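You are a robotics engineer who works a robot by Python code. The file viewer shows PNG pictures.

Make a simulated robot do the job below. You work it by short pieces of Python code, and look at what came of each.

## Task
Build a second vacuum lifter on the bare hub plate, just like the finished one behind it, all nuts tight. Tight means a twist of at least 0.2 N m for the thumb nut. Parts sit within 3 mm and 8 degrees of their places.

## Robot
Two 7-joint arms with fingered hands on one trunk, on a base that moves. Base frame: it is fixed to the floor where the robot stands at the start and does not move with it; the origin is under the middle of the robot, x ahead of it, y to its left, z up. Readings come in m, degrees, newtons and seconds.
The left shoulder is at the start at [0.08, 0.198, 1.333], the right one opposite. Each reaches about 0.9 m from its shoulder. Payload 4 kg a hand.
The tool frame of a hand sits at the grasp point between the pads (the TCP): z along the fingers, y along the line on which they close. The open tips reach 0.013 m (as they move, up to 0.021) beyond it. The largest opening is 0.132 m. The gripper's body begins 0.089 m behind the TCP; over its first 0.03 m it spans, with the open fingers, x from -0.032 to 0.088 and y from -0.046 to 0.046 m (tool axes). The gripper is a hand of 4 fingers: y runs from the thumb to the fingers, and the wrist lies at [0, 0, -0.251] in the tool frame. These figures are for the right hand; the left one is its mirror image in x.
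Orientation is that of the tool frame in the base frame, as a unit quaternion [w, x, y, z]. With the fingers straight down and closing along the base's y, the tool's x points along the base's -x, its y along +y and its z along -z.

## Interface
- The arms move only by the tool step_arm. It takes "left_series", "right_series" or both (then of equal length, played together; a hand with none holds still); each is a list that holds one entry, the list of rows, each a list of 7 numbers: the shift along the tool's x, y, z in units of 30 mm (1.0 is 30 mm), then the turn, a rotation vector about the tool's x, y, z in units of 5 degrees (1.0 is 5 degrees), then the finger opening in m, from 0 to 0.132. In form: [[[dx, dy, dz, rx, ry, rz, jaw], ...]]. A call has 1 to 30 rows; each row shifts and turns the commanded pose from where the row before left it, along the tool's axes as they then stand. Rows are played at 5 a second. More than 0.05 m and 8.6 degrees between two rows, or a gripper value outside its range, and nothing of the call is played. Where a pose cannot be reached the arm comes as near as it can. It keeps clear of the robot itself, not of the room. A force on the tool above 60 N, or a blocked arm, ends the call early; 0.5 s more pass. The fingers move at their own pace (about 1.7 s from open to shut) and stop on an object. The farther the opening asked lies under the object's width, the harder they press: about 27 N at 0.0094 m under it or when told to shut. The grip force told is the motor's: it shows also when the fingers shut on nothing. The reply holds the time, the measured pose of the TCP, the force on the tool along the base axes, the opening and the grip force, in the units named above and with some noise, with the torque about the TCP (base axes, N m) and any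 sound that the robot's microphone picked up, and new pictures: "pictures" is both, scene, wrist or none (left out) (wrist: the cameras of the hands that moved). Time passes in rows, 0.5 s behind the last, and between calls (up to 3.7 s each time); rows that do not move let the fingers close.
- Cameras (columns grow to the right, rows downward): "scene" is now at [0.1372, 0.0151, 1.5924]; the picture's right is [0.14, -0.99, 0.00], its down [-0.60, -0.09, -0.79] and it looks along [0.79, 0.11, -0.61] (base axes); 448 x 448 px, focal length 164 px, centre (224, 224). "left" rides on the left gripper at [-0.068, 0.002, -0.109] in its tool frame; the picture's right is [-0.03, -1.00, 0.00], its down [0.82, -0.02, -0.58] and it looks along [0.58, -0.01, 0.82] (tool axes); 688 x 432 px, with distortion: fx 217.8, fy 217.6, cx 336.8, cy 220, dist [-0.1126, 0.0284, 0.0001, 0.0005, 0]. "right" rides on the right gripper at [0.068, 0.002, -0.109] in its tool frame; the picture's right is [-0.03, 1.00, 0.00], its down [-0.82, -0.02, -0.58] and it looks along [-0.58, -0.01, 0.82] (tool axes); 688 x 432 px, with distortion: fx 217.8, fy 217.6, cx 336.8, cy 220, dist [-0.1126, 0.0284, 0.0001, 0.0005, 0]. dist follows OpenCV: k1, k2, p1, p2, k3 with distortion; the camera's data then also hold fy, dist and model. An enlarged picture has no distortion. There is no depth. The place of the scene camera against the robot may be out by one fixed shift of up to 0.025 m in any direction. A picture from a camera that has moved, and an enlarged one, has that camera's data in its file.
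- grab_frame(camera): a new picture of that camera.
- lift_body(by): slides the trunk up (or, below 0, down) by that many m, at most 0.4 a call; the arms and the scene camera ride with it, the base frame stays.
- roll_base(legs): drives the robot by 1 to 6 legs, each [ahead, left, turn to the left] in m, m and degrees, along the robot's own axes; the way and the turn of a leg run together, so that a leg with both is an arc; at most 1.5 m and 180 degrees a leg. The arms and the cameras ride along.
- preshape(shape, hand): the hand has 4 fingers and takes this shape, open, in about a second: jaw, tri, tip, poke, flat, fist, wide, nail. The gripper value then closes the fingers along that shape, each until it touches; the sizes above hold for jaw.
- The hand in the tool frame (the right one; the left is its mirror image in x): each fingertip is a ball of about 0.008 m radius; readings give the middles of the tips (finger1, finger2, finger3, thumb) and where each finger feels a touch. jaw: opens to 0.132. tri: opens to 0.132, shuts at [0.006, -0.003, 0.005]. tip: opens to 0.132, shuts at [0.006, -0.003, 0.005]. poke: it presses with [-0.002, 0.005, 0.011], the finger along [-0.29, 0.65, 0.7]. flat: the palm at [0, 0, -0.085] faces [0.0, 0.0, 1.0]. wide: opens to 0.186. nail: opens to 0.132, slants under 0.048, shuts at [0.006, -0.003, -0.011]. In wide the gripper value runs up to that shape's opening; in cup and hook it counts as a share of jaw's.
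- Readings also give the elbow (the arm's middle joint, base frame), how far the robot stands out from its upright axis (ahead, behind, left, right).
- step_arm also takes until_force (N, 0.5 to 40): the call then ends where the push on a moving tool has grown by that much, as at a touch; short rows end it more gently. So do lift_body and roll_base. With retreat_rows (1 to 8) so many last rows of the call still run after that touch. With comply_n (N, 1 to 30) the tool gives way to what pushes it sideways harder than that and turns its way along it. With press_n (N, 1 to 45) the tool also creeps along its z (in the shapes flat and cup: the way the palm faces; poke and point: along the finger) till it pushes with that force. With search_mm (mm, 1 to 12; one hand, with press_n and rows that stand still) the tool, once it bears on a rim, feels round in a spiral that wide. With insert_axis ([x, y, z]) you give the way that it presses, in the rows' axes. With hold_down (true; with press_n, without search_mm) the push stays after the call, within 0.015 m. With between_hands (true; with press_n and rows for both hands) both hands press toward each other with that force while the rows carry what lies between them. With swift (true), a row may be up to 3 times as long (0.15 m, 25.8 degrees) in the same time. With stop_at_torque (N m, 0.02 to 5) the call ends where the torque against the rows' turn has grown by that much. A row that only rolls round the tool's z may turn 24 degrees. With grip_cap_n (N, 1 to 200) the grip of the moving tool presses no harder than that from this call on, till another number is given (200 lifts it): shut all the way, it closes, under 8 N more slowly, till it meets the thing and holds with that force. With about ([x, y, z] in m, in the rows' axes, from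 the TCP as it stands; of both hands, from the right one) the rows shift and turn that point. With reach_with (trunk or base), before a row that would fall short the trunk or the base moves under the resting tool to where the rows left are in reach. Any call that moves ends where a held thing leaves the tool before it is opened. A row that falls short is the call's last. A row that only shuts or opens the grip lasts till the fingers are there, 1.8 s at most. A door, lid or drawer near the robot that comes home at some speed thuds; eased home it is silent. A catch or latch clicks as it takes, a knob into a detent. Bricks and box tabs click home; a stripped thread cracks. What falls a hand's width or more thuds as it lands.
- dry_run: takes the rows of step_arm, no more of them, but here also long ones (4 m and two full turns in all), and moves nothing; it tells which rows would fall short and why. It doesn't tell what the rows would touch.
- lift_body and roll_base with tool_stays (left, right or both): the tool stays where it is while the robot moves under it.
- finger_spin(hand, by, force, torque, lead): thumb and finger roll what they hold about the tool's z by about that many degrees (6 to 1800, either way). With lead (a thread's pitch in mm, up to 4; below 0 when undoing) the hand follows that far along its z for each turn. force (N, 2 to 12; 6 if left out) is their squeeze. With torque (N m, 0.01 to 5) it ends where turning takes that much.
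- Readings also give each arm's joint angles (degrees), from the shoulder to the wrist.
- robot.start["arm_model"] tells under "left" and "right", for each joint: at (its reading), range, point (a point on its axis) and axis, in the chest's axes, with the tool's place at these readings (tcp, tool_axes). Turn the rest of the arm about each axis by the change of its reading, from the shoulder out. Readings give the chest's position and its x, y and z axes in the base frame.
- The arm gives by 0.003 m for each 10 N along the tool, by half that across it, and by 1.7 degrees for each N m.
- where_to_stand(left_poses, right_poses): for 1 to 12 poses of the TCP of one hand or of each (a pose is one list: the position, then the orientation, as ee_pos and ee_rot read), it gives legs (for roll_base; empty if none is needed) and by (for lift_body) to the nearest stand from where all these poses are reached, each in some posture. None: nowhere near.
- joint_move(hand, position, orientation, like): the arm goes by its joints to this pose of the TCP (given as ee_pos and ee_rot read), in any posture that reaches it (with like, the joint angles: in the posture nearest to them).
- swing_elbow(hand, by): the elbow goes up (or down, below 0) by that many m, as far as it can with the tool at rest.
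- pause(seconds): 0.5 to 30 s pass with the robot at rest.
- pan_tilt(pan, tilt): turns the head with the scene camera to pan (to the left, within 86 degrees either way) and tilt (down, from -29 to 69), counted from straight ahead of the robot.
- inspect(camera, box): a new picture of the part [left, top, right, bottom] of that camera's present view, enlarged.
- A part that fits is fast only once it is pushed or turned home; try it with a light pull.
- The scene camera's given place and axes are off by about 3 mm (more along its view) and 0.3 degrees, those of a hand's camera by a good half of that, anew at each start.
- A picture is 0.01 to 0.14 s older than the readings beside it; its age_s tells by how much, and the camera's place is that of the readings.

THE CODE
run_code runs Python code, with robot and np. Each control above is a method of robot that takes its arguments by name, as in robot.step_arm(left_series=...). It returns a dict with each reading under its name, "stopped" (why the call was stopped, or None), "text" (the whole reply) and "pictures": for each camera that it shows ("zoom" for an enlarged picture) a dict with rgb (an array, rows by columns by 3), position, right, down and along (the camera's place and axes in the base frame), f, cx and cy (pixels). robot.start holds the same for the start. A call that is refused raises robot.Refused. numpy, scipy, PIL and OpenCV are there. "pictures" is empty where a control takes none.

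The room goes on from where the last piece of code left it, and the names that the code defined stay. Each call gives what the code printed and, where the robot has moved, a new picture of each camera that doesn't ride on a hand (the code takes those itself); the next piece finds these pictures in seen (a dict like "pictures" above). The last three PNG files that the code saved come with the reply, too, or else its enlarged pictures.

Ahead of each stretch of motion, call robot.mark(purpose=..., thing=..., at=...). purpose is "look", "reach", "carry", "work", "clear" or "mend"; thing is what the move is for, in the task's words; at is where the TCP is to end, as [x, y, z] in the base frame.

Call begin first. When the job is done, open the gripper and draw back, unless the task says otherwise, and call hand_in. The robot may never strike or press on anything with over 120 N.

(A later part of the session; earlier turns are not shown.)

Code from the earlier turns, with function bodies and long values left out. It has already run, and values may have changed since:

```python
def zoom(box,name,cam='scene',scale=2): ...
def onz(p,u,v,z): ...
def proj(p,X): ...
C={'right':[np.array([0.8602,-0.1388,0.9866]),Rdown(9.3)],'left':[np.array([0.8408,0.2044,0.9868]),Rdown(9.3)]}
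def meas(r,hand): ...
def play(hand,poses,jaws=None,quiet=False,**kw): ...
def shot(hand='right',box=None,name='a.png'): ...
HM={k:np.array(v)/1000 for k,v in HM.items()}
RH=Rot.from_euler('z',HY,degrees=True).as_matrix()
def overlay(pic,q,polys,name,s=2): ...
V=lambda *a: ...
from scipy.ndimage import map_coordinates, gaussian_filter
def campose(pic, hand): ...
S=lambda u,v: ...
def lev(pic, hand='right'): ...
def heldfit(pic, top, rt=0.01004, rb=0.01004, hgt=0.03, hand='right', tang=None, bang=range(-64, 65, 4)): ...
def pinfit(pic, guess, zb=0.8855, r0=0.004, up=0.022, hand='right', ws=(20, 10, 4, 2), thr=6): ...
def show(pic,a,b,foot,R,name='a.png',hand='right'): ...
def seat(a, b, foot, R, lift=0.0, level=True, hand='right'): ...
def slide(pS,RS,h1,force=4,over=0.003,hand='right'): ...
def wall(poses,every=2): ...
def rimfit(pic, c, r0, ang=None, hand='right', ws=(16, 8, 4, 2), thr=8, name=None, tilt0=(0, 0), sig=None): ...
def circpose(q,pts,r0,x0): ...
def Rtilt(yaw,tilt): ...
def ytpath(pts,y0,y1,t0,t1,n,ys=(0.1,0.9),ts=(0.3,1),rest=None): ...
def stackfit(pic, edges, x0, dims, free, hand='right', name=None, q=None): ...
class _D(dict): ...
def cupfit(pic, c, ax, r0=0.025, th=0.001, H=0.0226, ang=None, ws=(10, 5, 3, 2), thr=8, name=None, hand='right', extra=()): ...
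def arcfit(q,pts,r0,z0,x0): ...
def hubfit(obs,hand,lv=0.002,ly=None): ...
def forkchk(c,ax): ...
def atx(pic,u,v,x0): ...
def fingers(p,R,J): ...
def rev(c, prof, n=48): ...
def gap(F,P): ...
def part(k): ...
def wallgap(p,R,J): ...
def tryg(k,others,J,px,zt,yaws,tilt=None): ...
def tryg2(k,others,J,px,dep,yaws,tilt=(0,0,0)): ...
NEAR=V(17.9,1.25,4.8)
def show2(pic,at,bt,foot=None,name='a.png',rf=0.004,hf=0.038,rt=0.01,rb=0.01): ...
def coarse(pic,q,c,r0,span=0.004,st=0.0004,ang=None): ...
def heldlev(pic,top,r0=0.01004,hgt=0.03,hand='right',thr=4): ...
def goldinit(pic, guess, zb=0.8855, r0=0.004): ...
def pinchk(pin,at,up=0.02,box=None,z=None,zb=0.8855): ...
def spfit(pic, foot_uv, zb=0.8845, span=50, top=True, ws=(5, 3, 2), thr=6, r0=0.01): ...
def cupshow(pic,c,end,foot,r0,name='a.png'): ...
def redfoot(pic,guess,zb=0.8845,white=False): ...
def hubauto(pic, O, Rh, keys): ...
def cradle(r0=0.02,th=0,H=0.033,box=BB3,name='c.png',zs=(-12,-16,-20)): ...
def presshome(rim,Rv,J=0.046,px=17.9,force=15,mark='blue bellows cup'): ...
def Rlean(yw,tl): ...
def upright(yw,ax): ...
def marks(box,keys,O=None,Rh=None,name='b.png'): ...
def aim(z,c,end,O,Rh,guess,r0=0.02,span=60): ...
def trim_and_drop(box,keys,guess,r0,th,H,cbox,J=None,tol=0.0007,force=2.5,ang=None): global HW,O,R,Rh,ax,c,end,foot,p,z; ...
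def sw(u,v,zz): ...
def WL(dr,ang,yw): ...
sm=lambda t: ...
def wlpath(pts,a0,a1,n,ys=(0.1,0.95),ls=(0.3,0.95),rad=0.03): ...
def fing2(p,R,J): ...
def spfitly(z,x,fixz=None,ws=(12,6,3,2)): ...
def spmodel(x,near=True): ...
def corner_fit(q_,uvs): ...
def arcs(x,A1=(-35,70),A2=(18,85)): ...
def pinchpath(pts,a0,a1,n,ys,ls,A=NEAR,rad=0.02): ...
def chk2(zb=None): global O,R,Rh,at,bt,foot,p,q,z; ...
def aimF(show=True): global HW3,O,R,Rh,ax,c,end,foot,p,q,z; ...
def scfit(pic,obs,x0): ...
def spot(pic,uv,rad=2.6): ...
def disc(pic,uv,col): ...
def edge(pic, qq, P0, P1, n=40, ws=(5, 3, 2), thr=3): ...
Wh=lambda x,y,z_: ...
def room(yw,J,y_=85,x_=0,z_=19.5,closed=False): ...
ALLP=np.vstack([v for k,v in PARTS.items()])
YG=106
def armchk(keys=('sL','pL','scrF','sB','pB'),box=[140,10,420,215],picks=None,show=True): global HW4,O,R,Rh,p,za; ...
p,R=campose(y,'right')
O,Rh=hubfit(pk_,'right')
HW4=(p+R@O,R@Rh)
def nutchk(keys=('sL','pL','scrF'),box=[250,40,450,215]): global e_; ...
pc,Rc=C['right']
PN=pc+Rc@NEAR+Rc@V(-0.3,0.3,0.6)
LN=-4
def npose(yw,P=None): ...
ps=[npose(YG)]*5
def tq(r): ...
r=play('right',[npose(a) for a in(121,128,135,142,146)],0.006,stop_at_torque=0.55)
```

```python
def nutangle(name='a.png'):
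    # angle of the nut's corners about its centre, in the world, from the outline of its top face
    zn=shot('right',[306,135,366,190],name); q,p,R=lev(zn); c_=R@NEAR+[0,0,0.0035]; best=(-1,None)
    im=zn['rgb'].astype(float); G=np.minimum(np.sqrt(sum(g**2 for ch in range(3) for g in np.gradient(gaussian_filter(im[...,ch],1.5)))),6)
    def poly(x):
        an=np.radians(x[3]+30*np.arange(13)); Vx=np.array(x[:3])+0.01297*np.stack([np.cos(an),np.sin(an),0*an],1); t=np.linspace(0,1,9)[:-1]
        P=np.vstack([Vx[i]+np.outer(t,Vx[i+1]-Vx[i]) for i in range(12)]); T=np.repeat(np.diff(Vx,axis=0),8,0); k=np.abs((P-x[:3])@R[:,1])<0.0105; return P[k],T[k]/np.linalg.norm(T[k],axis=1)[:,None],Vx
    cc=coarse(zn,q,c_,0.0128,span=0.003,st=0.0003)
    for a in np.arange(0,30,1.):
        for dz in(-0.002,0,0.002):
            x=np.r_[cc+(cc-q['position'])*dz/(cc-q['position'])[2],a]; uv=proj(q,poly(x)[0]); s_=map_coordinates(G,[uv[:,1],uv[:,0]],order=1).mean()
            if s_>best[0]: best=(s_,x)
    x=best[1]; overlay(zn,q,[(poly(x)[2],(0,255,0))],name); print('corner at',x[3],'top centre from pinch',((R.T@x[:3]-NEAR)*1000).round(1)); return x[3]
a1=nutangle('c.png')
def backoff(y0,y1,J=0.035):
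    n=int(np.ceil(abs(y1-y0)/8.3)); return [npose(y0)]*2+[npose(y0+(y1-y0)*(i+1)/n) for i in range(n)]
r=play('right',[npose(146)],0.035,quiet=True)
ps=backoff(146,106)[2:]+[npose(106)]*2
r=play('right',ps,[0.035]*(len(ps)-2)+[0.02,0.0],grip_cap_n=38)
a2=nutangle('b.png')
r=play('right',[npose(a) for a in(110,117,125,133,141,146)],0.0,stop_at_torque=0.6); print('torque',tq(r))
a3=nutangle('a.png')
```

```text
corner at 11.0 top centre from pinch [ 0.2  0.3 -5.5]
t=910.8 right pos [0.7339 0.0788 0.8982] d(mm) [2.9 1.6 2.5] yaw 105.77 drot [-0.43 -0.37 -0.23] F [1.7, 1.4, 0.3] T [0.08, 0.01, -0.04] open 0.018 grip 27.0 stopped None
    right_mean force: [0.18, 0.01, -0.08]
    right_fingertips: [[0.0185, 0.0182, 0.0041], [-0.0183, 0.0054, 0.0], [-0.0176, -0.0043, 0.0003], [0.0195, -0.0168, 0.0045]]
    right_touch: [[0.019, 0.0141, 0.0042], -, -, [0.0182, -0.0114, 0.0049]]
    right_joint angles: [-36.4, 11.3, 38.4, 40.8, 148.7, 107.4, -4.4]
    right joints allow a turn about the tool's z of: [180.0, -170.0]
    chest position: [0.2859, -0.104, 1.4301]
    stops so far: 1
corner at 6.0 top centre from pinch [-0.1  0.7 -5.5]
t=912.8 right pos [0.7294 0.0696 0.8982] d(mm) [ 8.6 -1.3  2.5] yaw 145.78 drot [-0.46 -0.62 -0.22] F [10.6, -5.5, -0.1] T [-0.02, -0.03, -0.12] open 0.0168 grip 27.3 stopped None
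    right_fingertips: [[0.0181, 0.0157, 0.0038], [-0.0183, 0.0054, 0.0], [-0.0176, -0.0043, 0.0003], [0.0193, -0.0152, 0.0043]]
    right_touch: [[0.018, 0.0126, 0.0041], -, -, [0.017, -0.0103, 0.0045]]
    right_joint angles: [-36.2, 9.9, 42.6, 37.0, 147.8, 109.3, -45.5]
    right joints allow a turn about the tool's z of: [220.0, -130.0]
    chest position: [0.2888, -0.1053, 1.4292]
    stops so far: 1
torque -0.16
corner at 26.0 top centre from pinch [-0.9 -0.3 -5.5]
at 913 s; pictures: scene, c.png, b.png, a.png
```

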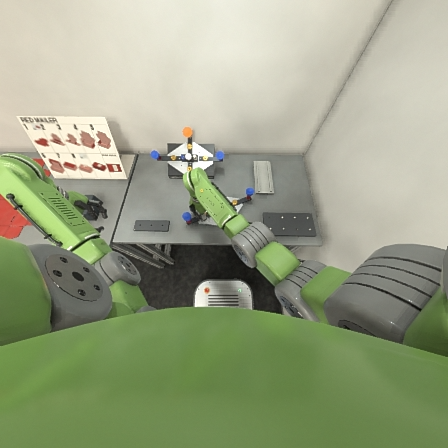

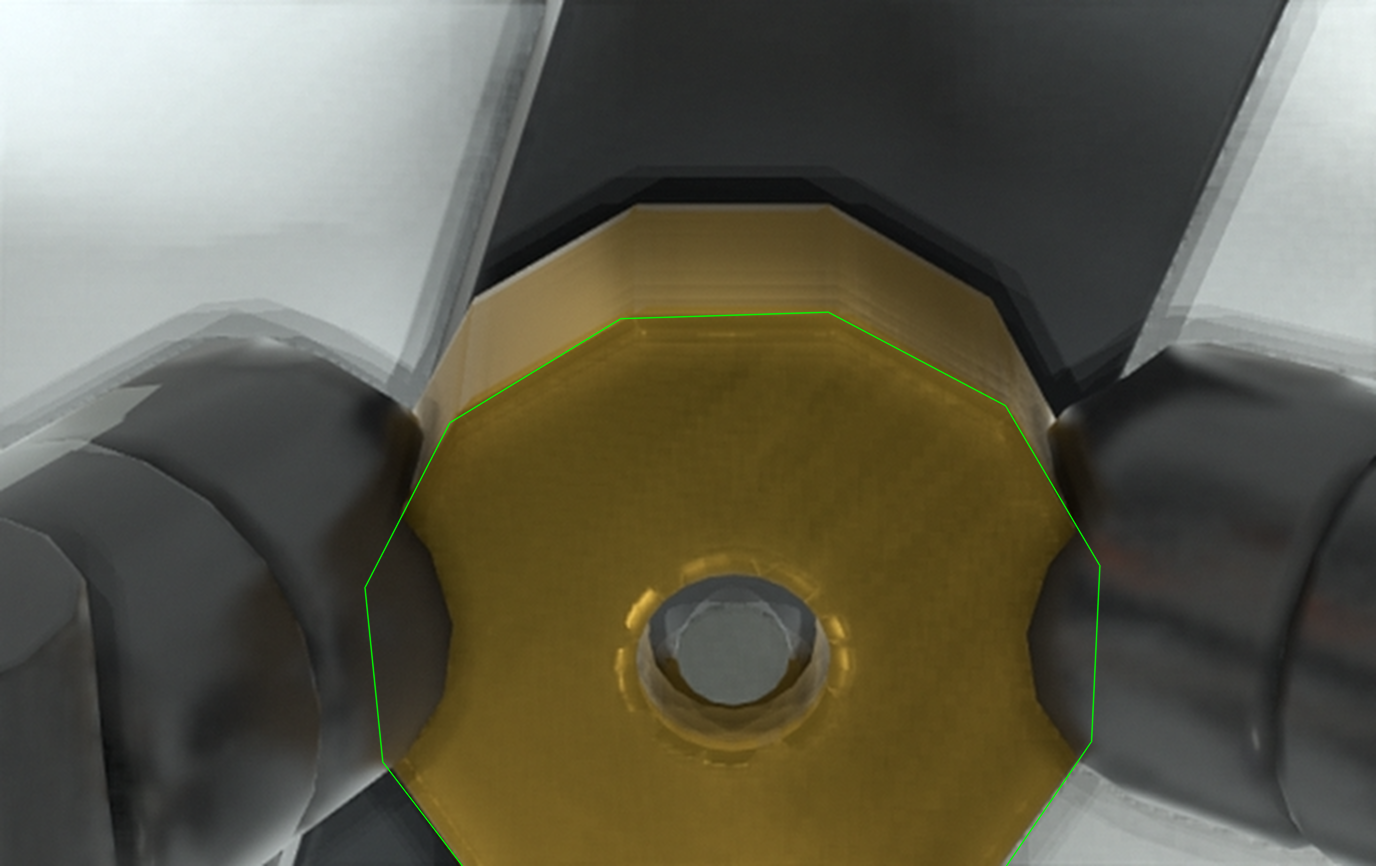

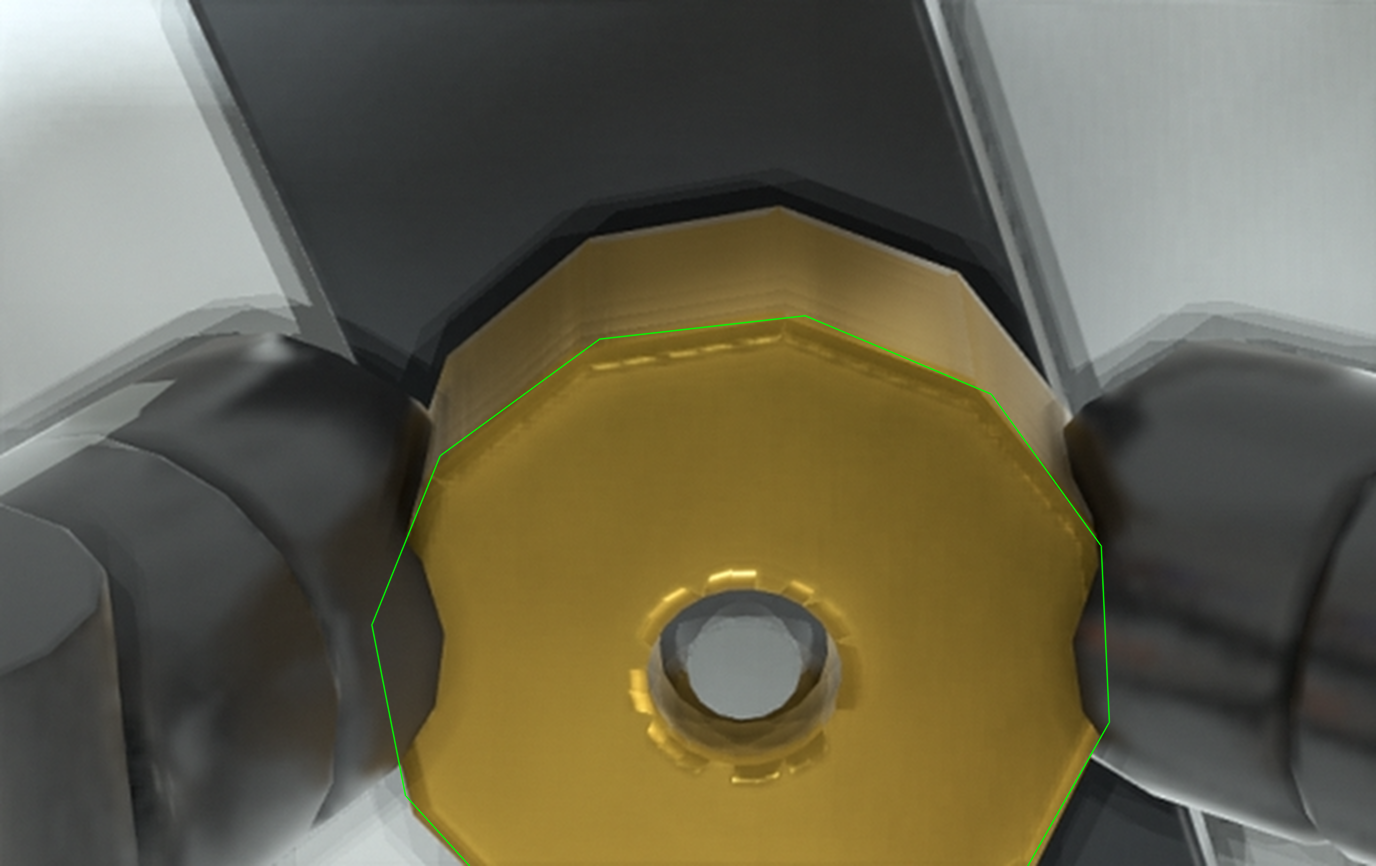

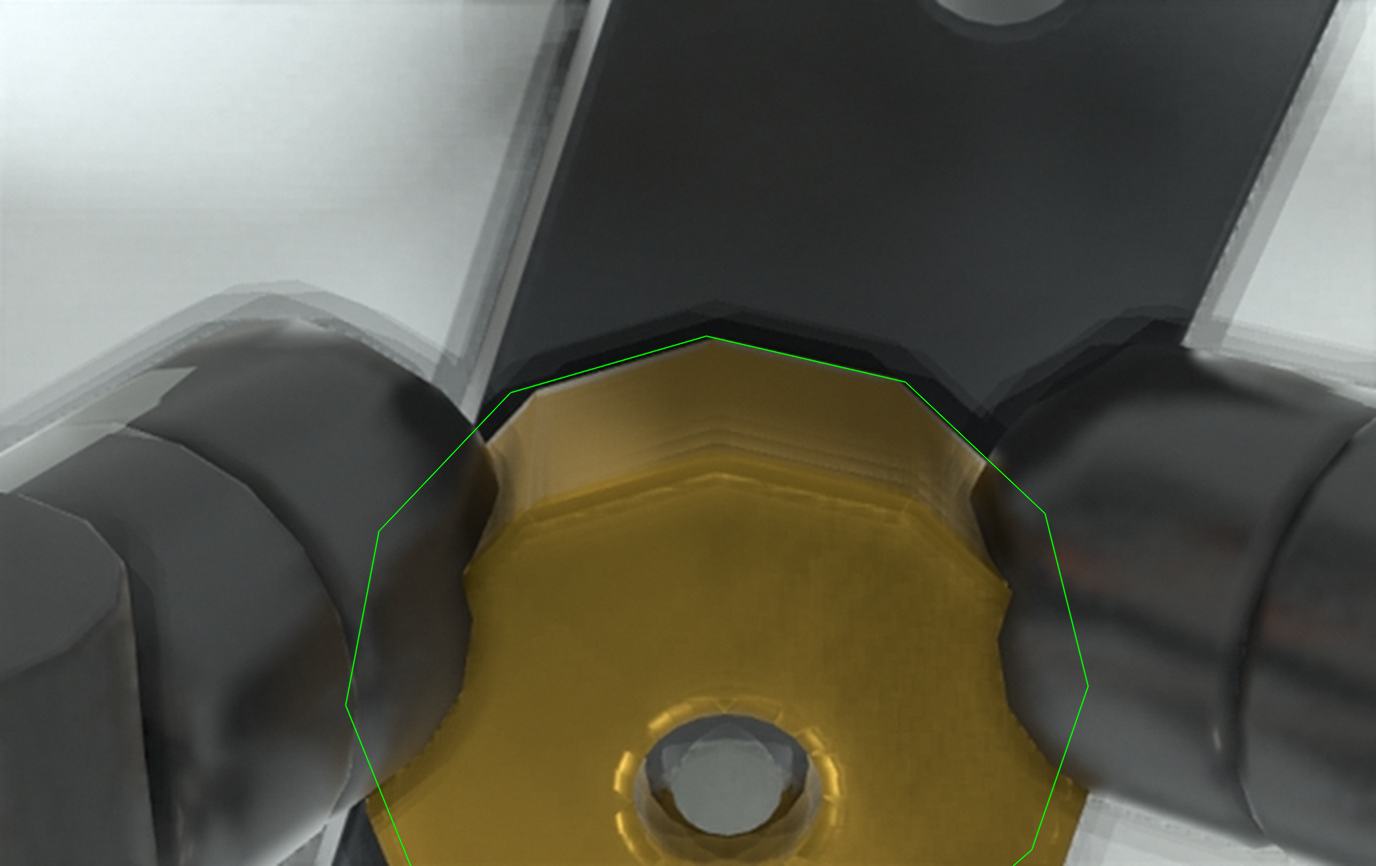

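```python
r=play('right',[npose(146)],0.035)
s=zoom([180,175,258,238],'b.png','scene')
a4=nutangle('c.png')
za=shot('right',[250,40,450,215],'a.png')
```

```text
t=915.5 right pos [0.7297 0.0688 0.8983] d(mm) [ 8.9 -2.1  2.6] yaw 145.67 drot [-0.64 -0.8  -0.33] F [0.6, 0.0, 0.2] T [-0.02, -0.03, 0.02] open 0.0357 grip 0.1 stopped None
    right_mean force: [0.23, -0.23, 0.37]
    right_fingertips: [[0.018, 0.0259, 0.0059], [-0.0173, 0.0254, 0.0049], [-0.0175, -0.0249, 0.0051], [0.0182, -0.0261, 0.0051]]
    right_joint angles: [-35.9, 10.5, 42.1, 36.6, 147.8, 109.1, -45.7]
    right joints allow a turn about the tool's z of: [220.0, -130.0]
    chest position: [0.2856, -0.1037, 1.4289]
    stops so far: 1
corner at 28.0 top centre from pinch [-2.8 -0.4 -5.4]
at 916 s; pictures: scene, b.png, c.png, a.png
```

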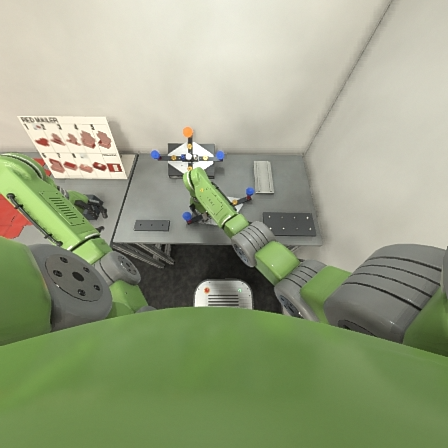

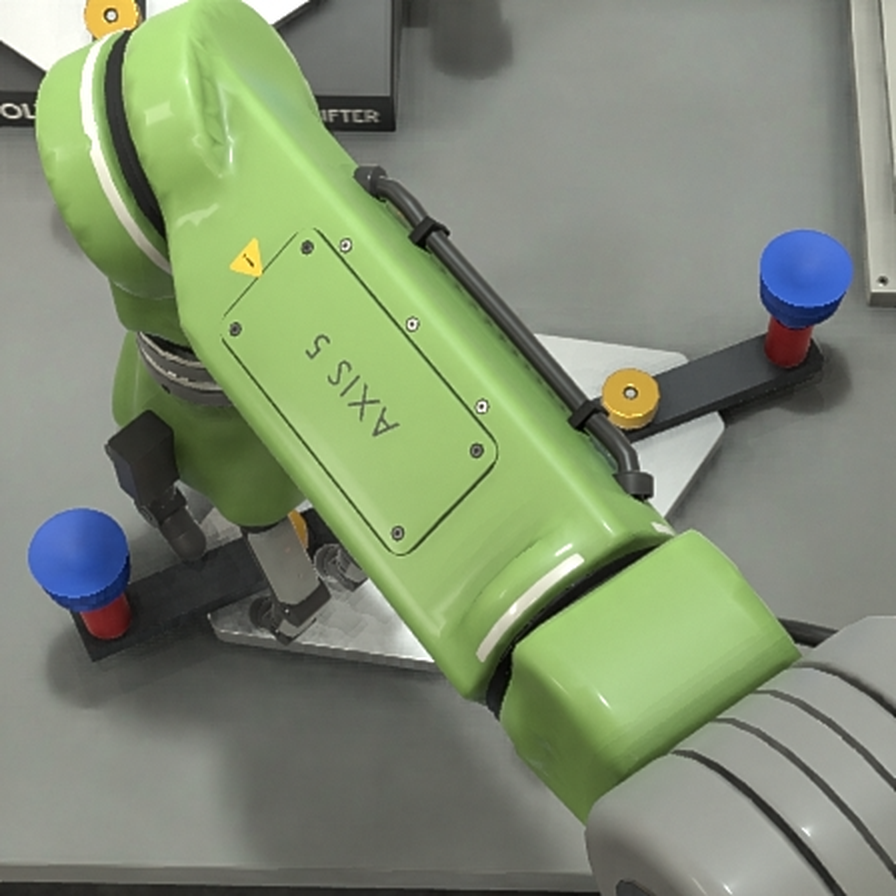

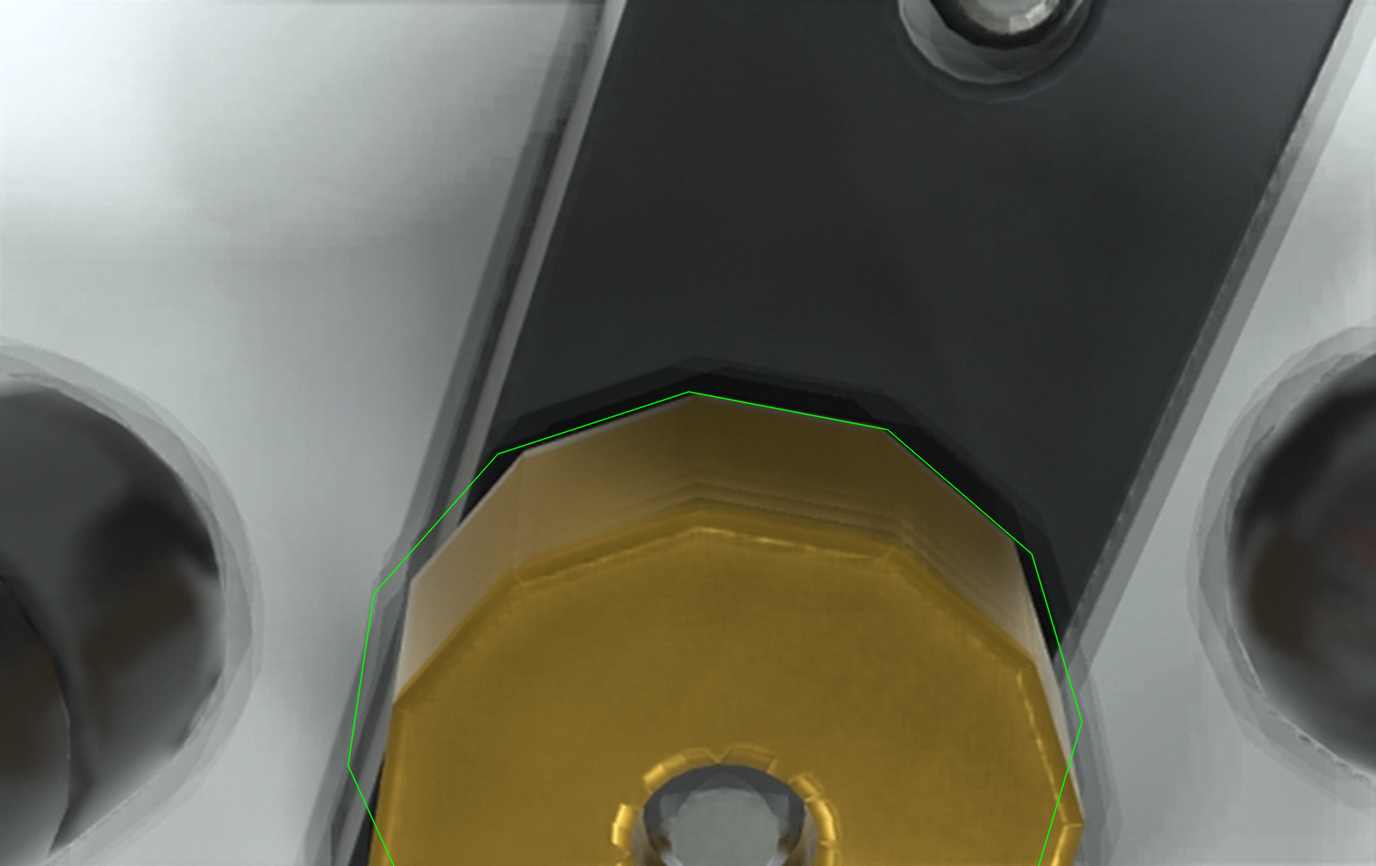

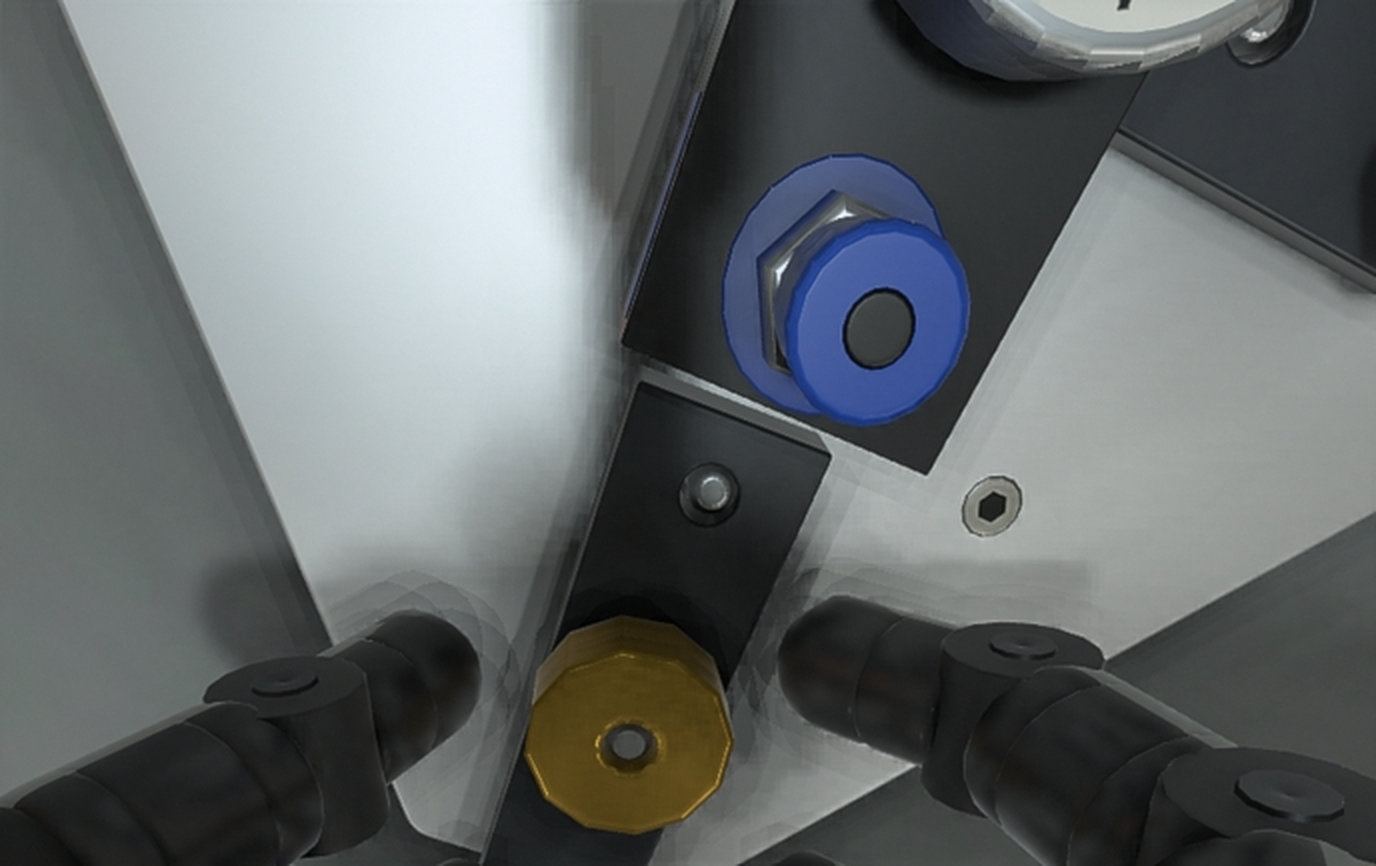

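```python
def hubpick(pic,pk):
    global O,Rh,p,R,HW4
    p,R=campose(pic,'right'); O,Rh=hubfit([(pic,HM[k],*uv) for k,uv in pk.items()],'right'); HW4=(p+R@O,R@Rh)
    e_=O+Rh@V(0,85,19.3)-NEAR; print('nut from pinch',(e_*1000).round(2)); return e_
e_=hubpick(za,{'sL':(629,741),'pL':(711,492),'scrF':(992,506)})
def studchk(name='a.png'):
    # stud top from its bright disc; its height from the last hub fit
    zn=shot('right',[306,135,366,205],name); q,p,R=lev(zn); g_=np.r_[(R@NEAR)[:2],ZST]
    im=zn['rgb'].astype(float); m=(im[...,2]>0.8*im[...,0])&(im[...,2]>70); uv=proj(q,g_)[0]; yy_,xx_=np.mgrid[:im.shape[0],:im.shape[1]]
    gold=(im[...,0]>1.5*im[...,2])&(im[...,0]>60)
    from scipy.ndimage import binary_fill_holes,label
    hole=binary_fill_holes(gold)&~gold; lb,n=label(hole); k=1+np.argmax([(lb==i+1).sum() for i in range(n)]); uv=np.array([xx_[lb==k].mean(),yy_[lb==k].mean()])
    w_=onz(q,uv[0],uv[1],ZST); overlay(zn,q,[([w_],(255,0,0)),([g_],(0,255,0))],name); d=w_-g_; print('stud from pinch (tool)',(R.T@d*1000).round(2)); return d
ZST=(R@(O+Rh@V(0,85,22.3)))[2]; print(ZST,(R@NEAR)[2])
d=studchk(); print(d*1000,R@e_*1000)
PN=PN+np.r_[d[:2],0]
ps=[npose(146+(106-146)*(i+1)/5) for i in range(5)]+[npose(106)]
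r=play('right',ps,0.035)
d=studchk('b.png')
```

```text
hub world [ 0.7861 -0.008   0.8752] yaw,tilt [33.73 -0.01  0.  ] rms 0.3
nut from pinch [-7.07 -0.11 -0.11]
-0.0022387554210401683 -0.00571679291803561
stud from pinch (tool) [-6.88 -0.12  0.36]
[-5.6249  3.9786 -0.    ] [-5.766   4.0723  0.478 ]
t=917.1 right pos [0.7286 0.0843 0.8991] d(mm) [3.2 3.1 3.4] yaw 106.10 drot [-0.29 -0.2   0.1 ] F [-0.3, 0.2, -0.4] T [0.02, -0.02, -0.03] open 0.0361 grip 0.0 stopped None
    right_fingertips: [[0.0177, 0.0261, 0.0048], [-0.0173, 0.0254, 0.0049], [-0.0175, -0.0249, 0.0051], [0.0182, -0.0261, 0.0051]]
    right_joint angles: [-37.1, 11.3, 37.3, 43.4, 148.0, 109.3, -4.8]
    right joints allow a turn about the tool's z of: [180.0, -170.0]
    chest position: [0.2856, -0.1036, 1.4248]
    stops so far: 1
stud from pinch (tool) [ 5.77 -4.11 -0.37]
at 917 s; pictures: scene, a.png, b.png
```

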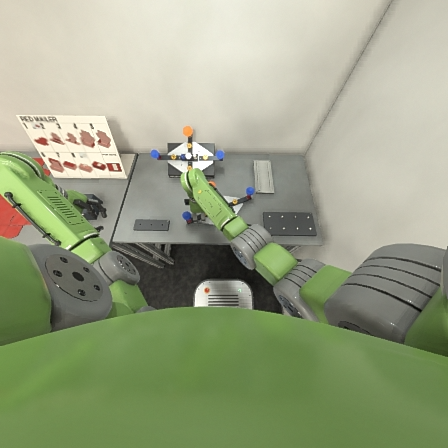

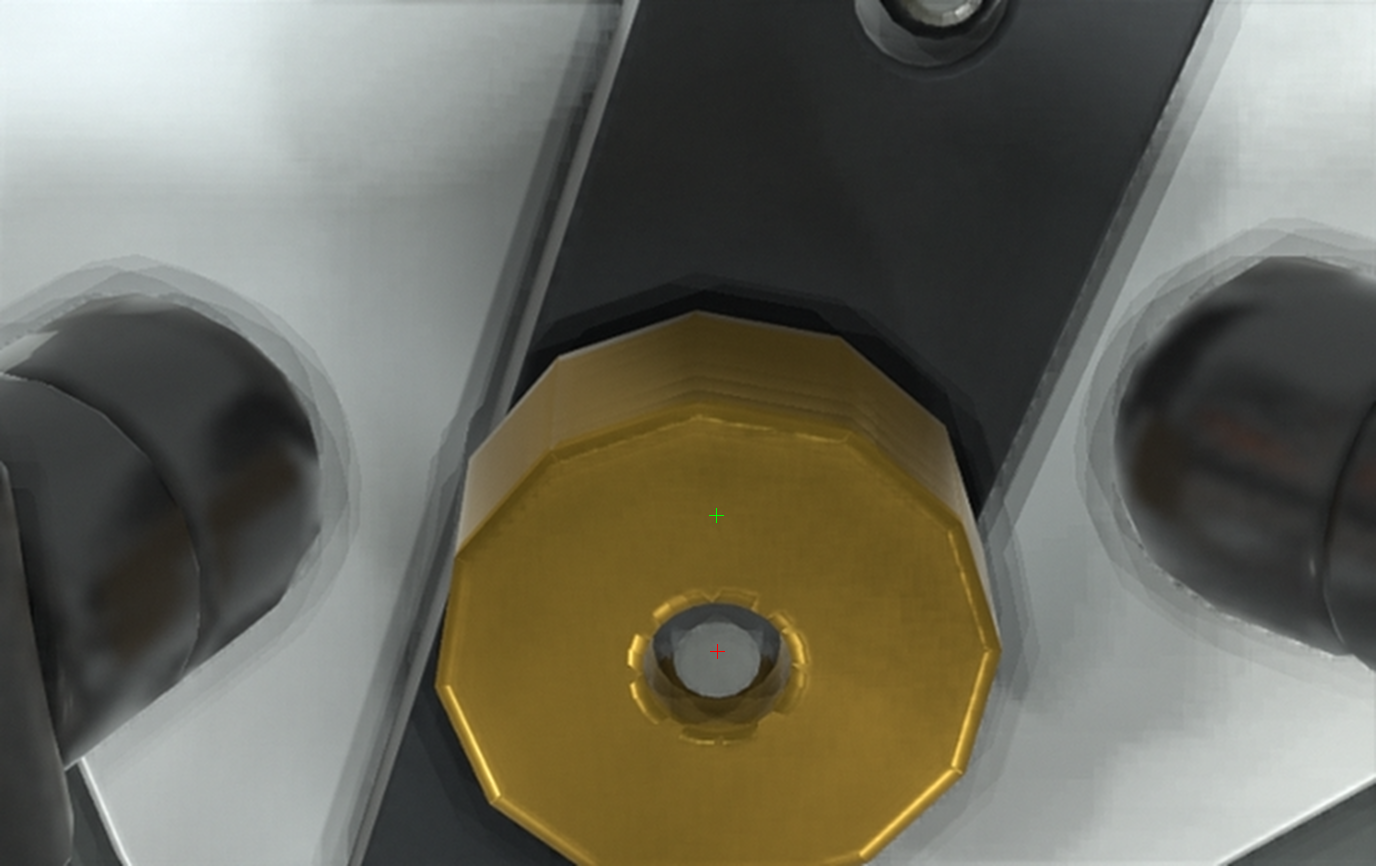

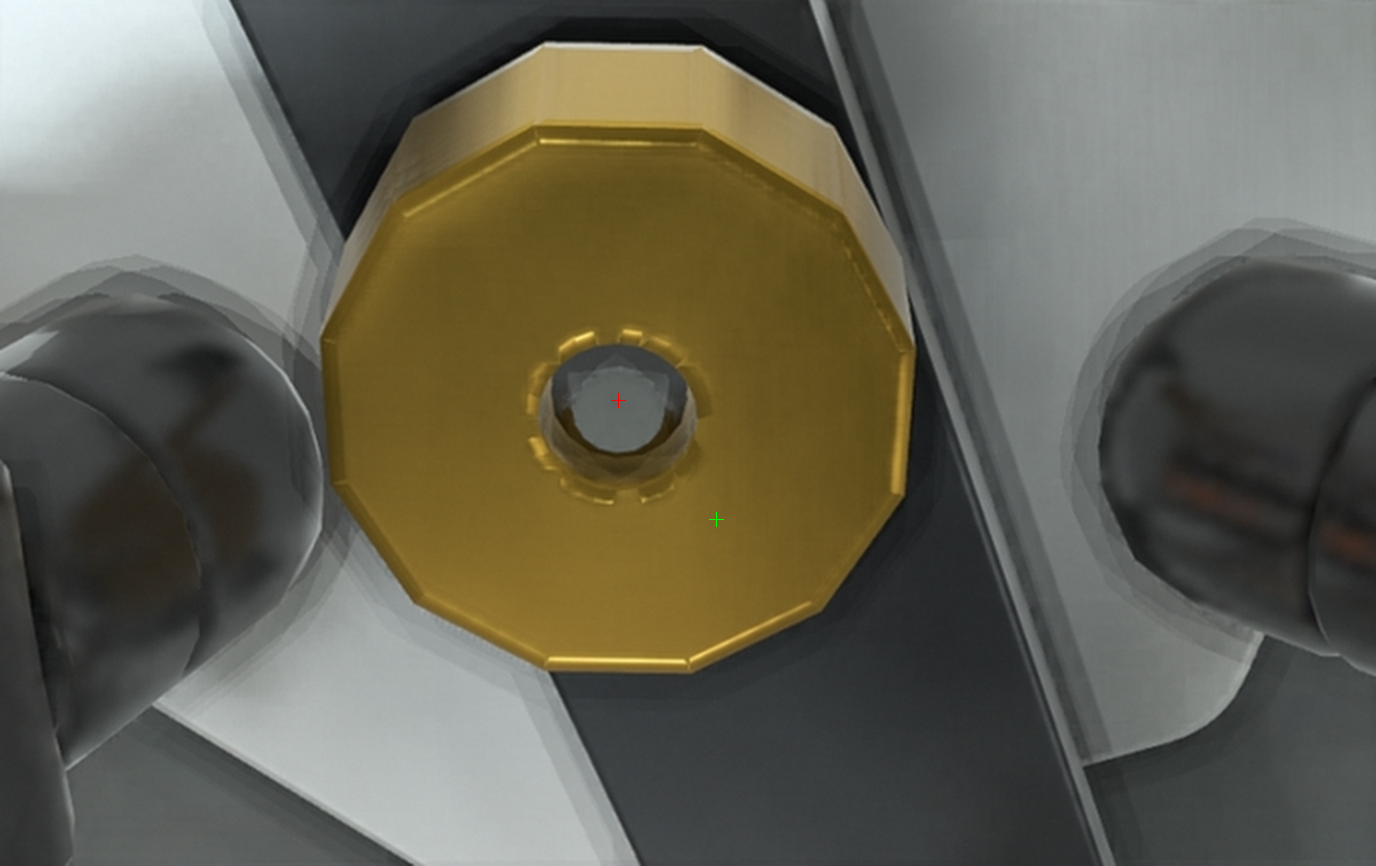

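```python
PN=PN+np.r_[d[:2]*0.97,0]
r=play('right',[npose(106)]*2,0.035)
d=studchk('b.png')
```

```text
t=917.8 right pos [0.7349 0.0792 0.8992] d(mm) [4.1 2.3 3.5] yaw 106.10 drot [-0.29 -0.2   0.1 ] F [-0.4, 0.5, -0.6] T [0.05, -0.02, -0.03] open 0.0361 grip 0.0 stopped None
    right_fingertips: [[0.0177, 0.0261, 0.0048], [-0.0173, 0.0254, 0.0049], [-0.0175, -0.0249, 0.0051], [0.0182, -0.0261, 0.0051]]
    right_joint angles: [-36.2, 11.5, 37.3, 43.2, 148.0, 109.3, -5.9]
    right joints allow a turn about the tool's z of: [180.0, -170.0]
    chest position: [0.2858, -0.1037, 1.4248]
    stops so far: 1
stud from pinch (tool) [-0.42  0.66  0.03]
at 918 s; pictures: scene, b.png
```

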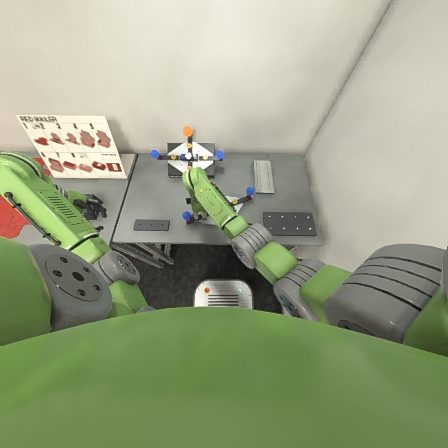

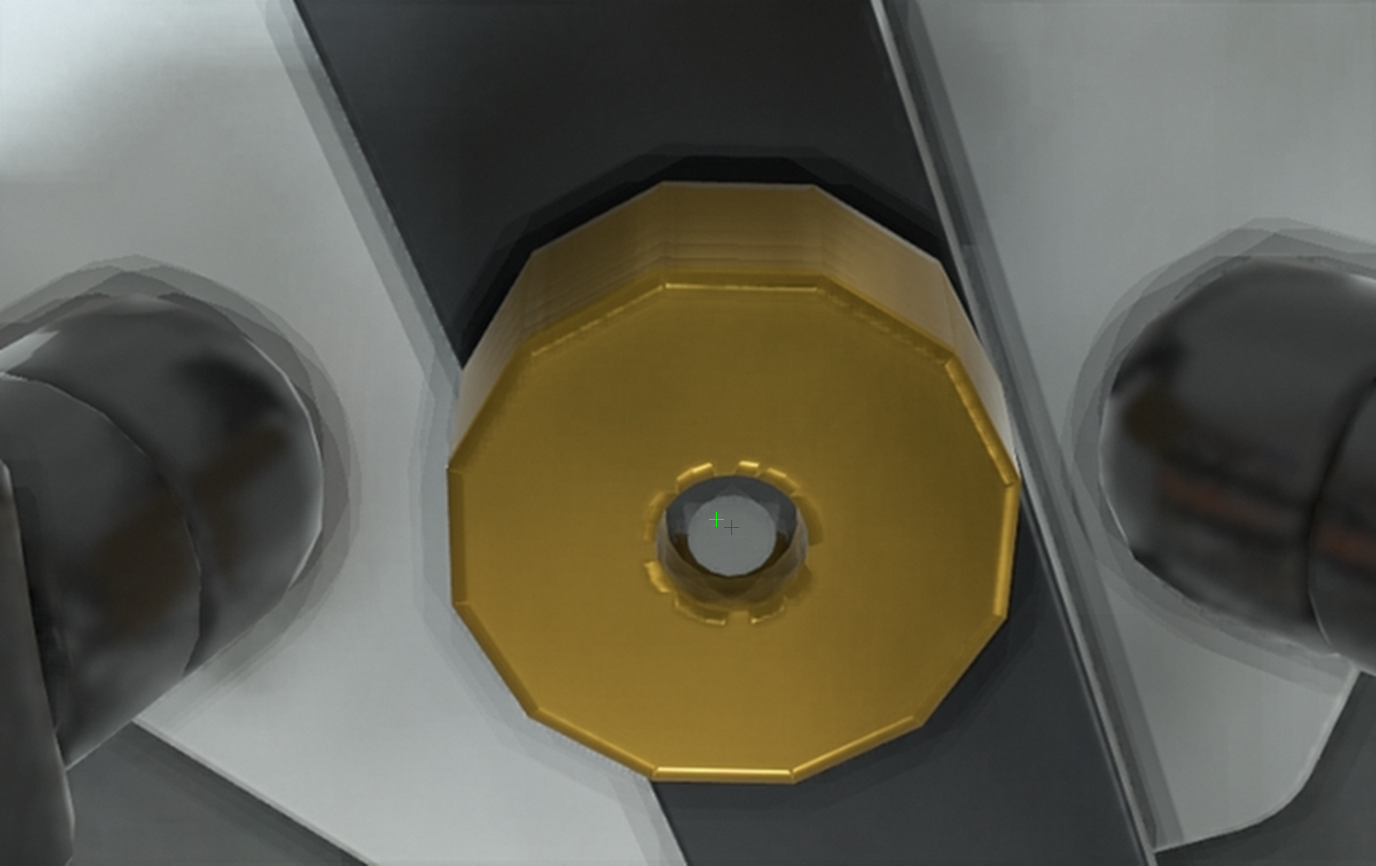

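```python
PN=PN+C['right'][1]@V(-0.6,0.3,0)*[1,1,0]
r=play('right',[npose(106)]*2+[npose(a) for a in(110,117,125,133,141,146)],[0.026,0.006]+[0.006]*6,grip_cap_n=18,stop_at_torque=0.5); print('torque',tq(r))
d=studchk('a.png')
```

```text
t=920.7 right pos [0.7226 0.0724 0.8986] d(mm) [2.5 1.4 2.9] yaw 145.78 drot [-0.28 -0.43 -0.22] F [-0.7, -1.4, -0.1] T [0.02, -0.01, -0.08] open 0.0199 grip 18.3 stopped None
    right_fingertips: [[0.0183, 0.017, 0.0051], [-0.0175, 0.0066, 0.0005], [-0.0178, -0.0043, -0.0011], [0.0189, -0.0173, 0.0035]]
    right_touch: [[0.0191, 0.0125, 0.0054], -, -, [0.0184, -0.0124, 0.0032]]
    right_joint angles: [-36.5, 10.1, 41.2, 39.3, 147.3, 111.1, -46.0]
    right joints allow a turn about the tool's z of: [220.0, -130.0]
    chest position: [0.2857, -0.1039, 1.4248]
    stops so far: 1
torque -0.053
stud from pinch (tool) [ 0.78 -0.33 -0.05]
at 921 s; pictures: scene, a.png
```

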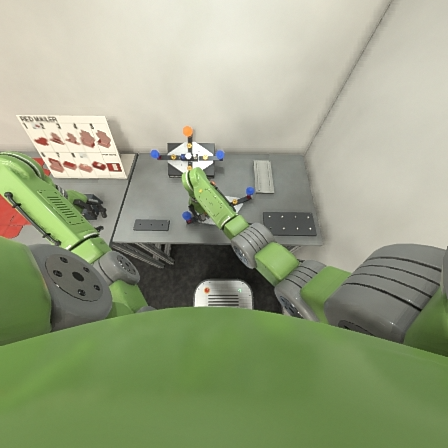

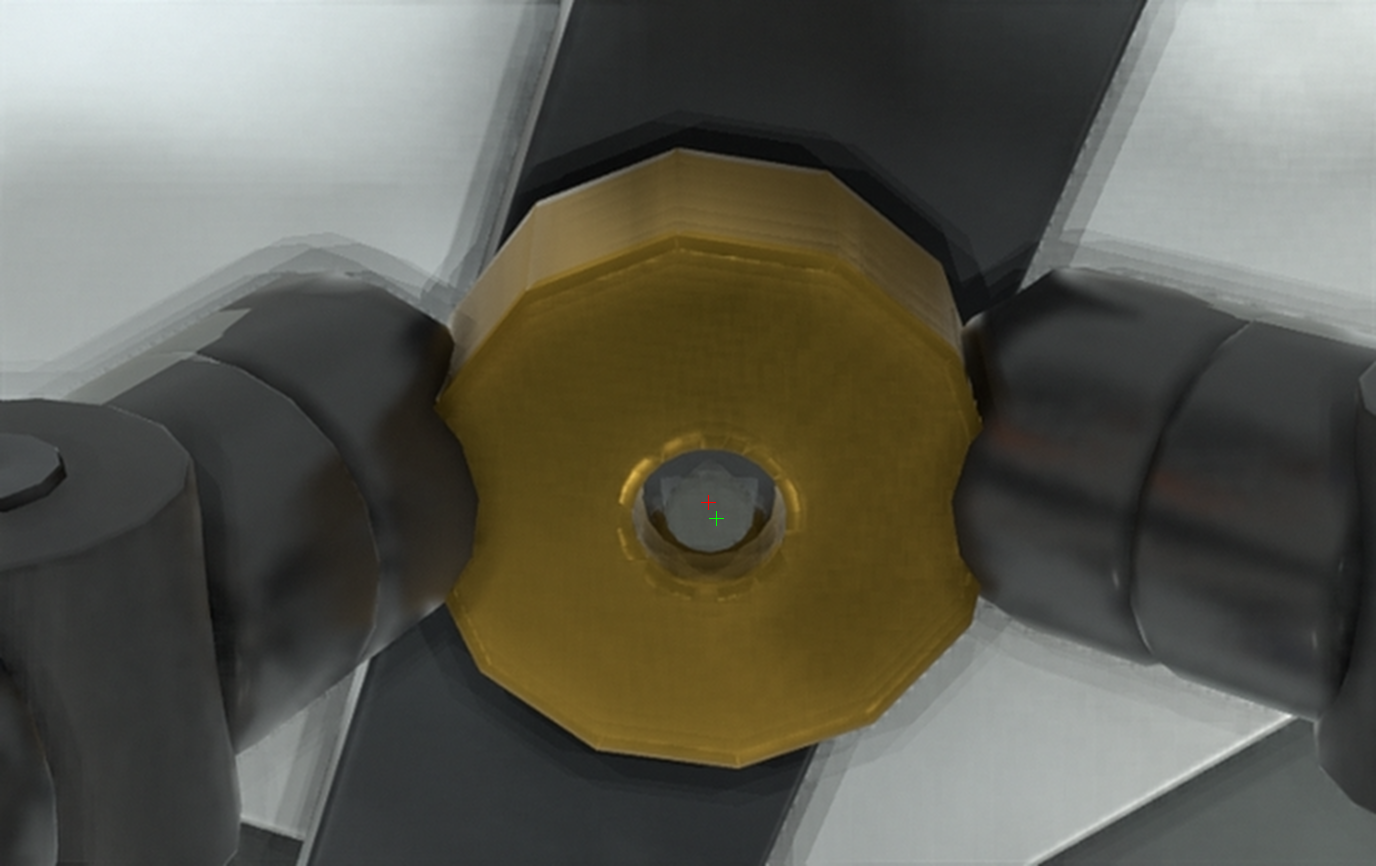

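```python
ux=RH[:,0]; uy=RH[:,1]; YN=123.35
PNd=PN+0.044*uy+0.000*ux+[0,0,0.003]
robot.mark(purpose='mend',thing='left arm: push it straight',at=[float(x) for x in npose(YN,PNd)[0]+V(3,2,3)])
r=play('right',[npose(146)],0.036,quiet=True)
ps=[npose(yw,PN+(PNd-PN)*np.array([a,a,b])) for yw,a,b in((138,0.02,0.6),(130,0.08,1),(124,0.25,1),(YN,0.55,1),(YN,0.85,1),(YN,1,1),(YN,1,1))]
print([min(gap(a_,ALLP) for a_ in fing2(p_+V(3,2,3),R_,0.036)) for p_,R_ in ps])
r=play('right',ps,0.036)
y=shot('right',None,'b.png'); z=shot('right',[256,100,416,290],'a.png'); s=zoom([180,204,212,230],'c.png','scene')
```

```text
[4.6, 8.3, 9.5, 9.5, 6.4, 5.2, 5.2]
t=924.5 right pos [0.7042 0.1148 0.9012] d(mm) [3.  2.5 2.5] yaw 123.38 drot [-0.31 -0.45  0.03] F [0.4, -0.7, -0.9] T [0.02, -0.02, 0.01] open 0.0351 grip 0.1 stopped None
    right_fingertips: [[0.0174, 0.026, 0.0049], [-0.0184, 0.0259, 0.0058], [-0.0186, -0.026, 0.0061], [0.0179, -0.0257, 0.0052]]
    right_joint angles: [-41.6, 14.4, 36.0, 40.8, 148.0, 109.3, -17.6]
    right joints allow a turn about the tool's z of: [190.0, -160.0]
    chest position: [0.2857, -0.1035, 1.4248]
    stops so far: 1
at 925 s; pictures: scene, b.png, a.png, c.png
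```

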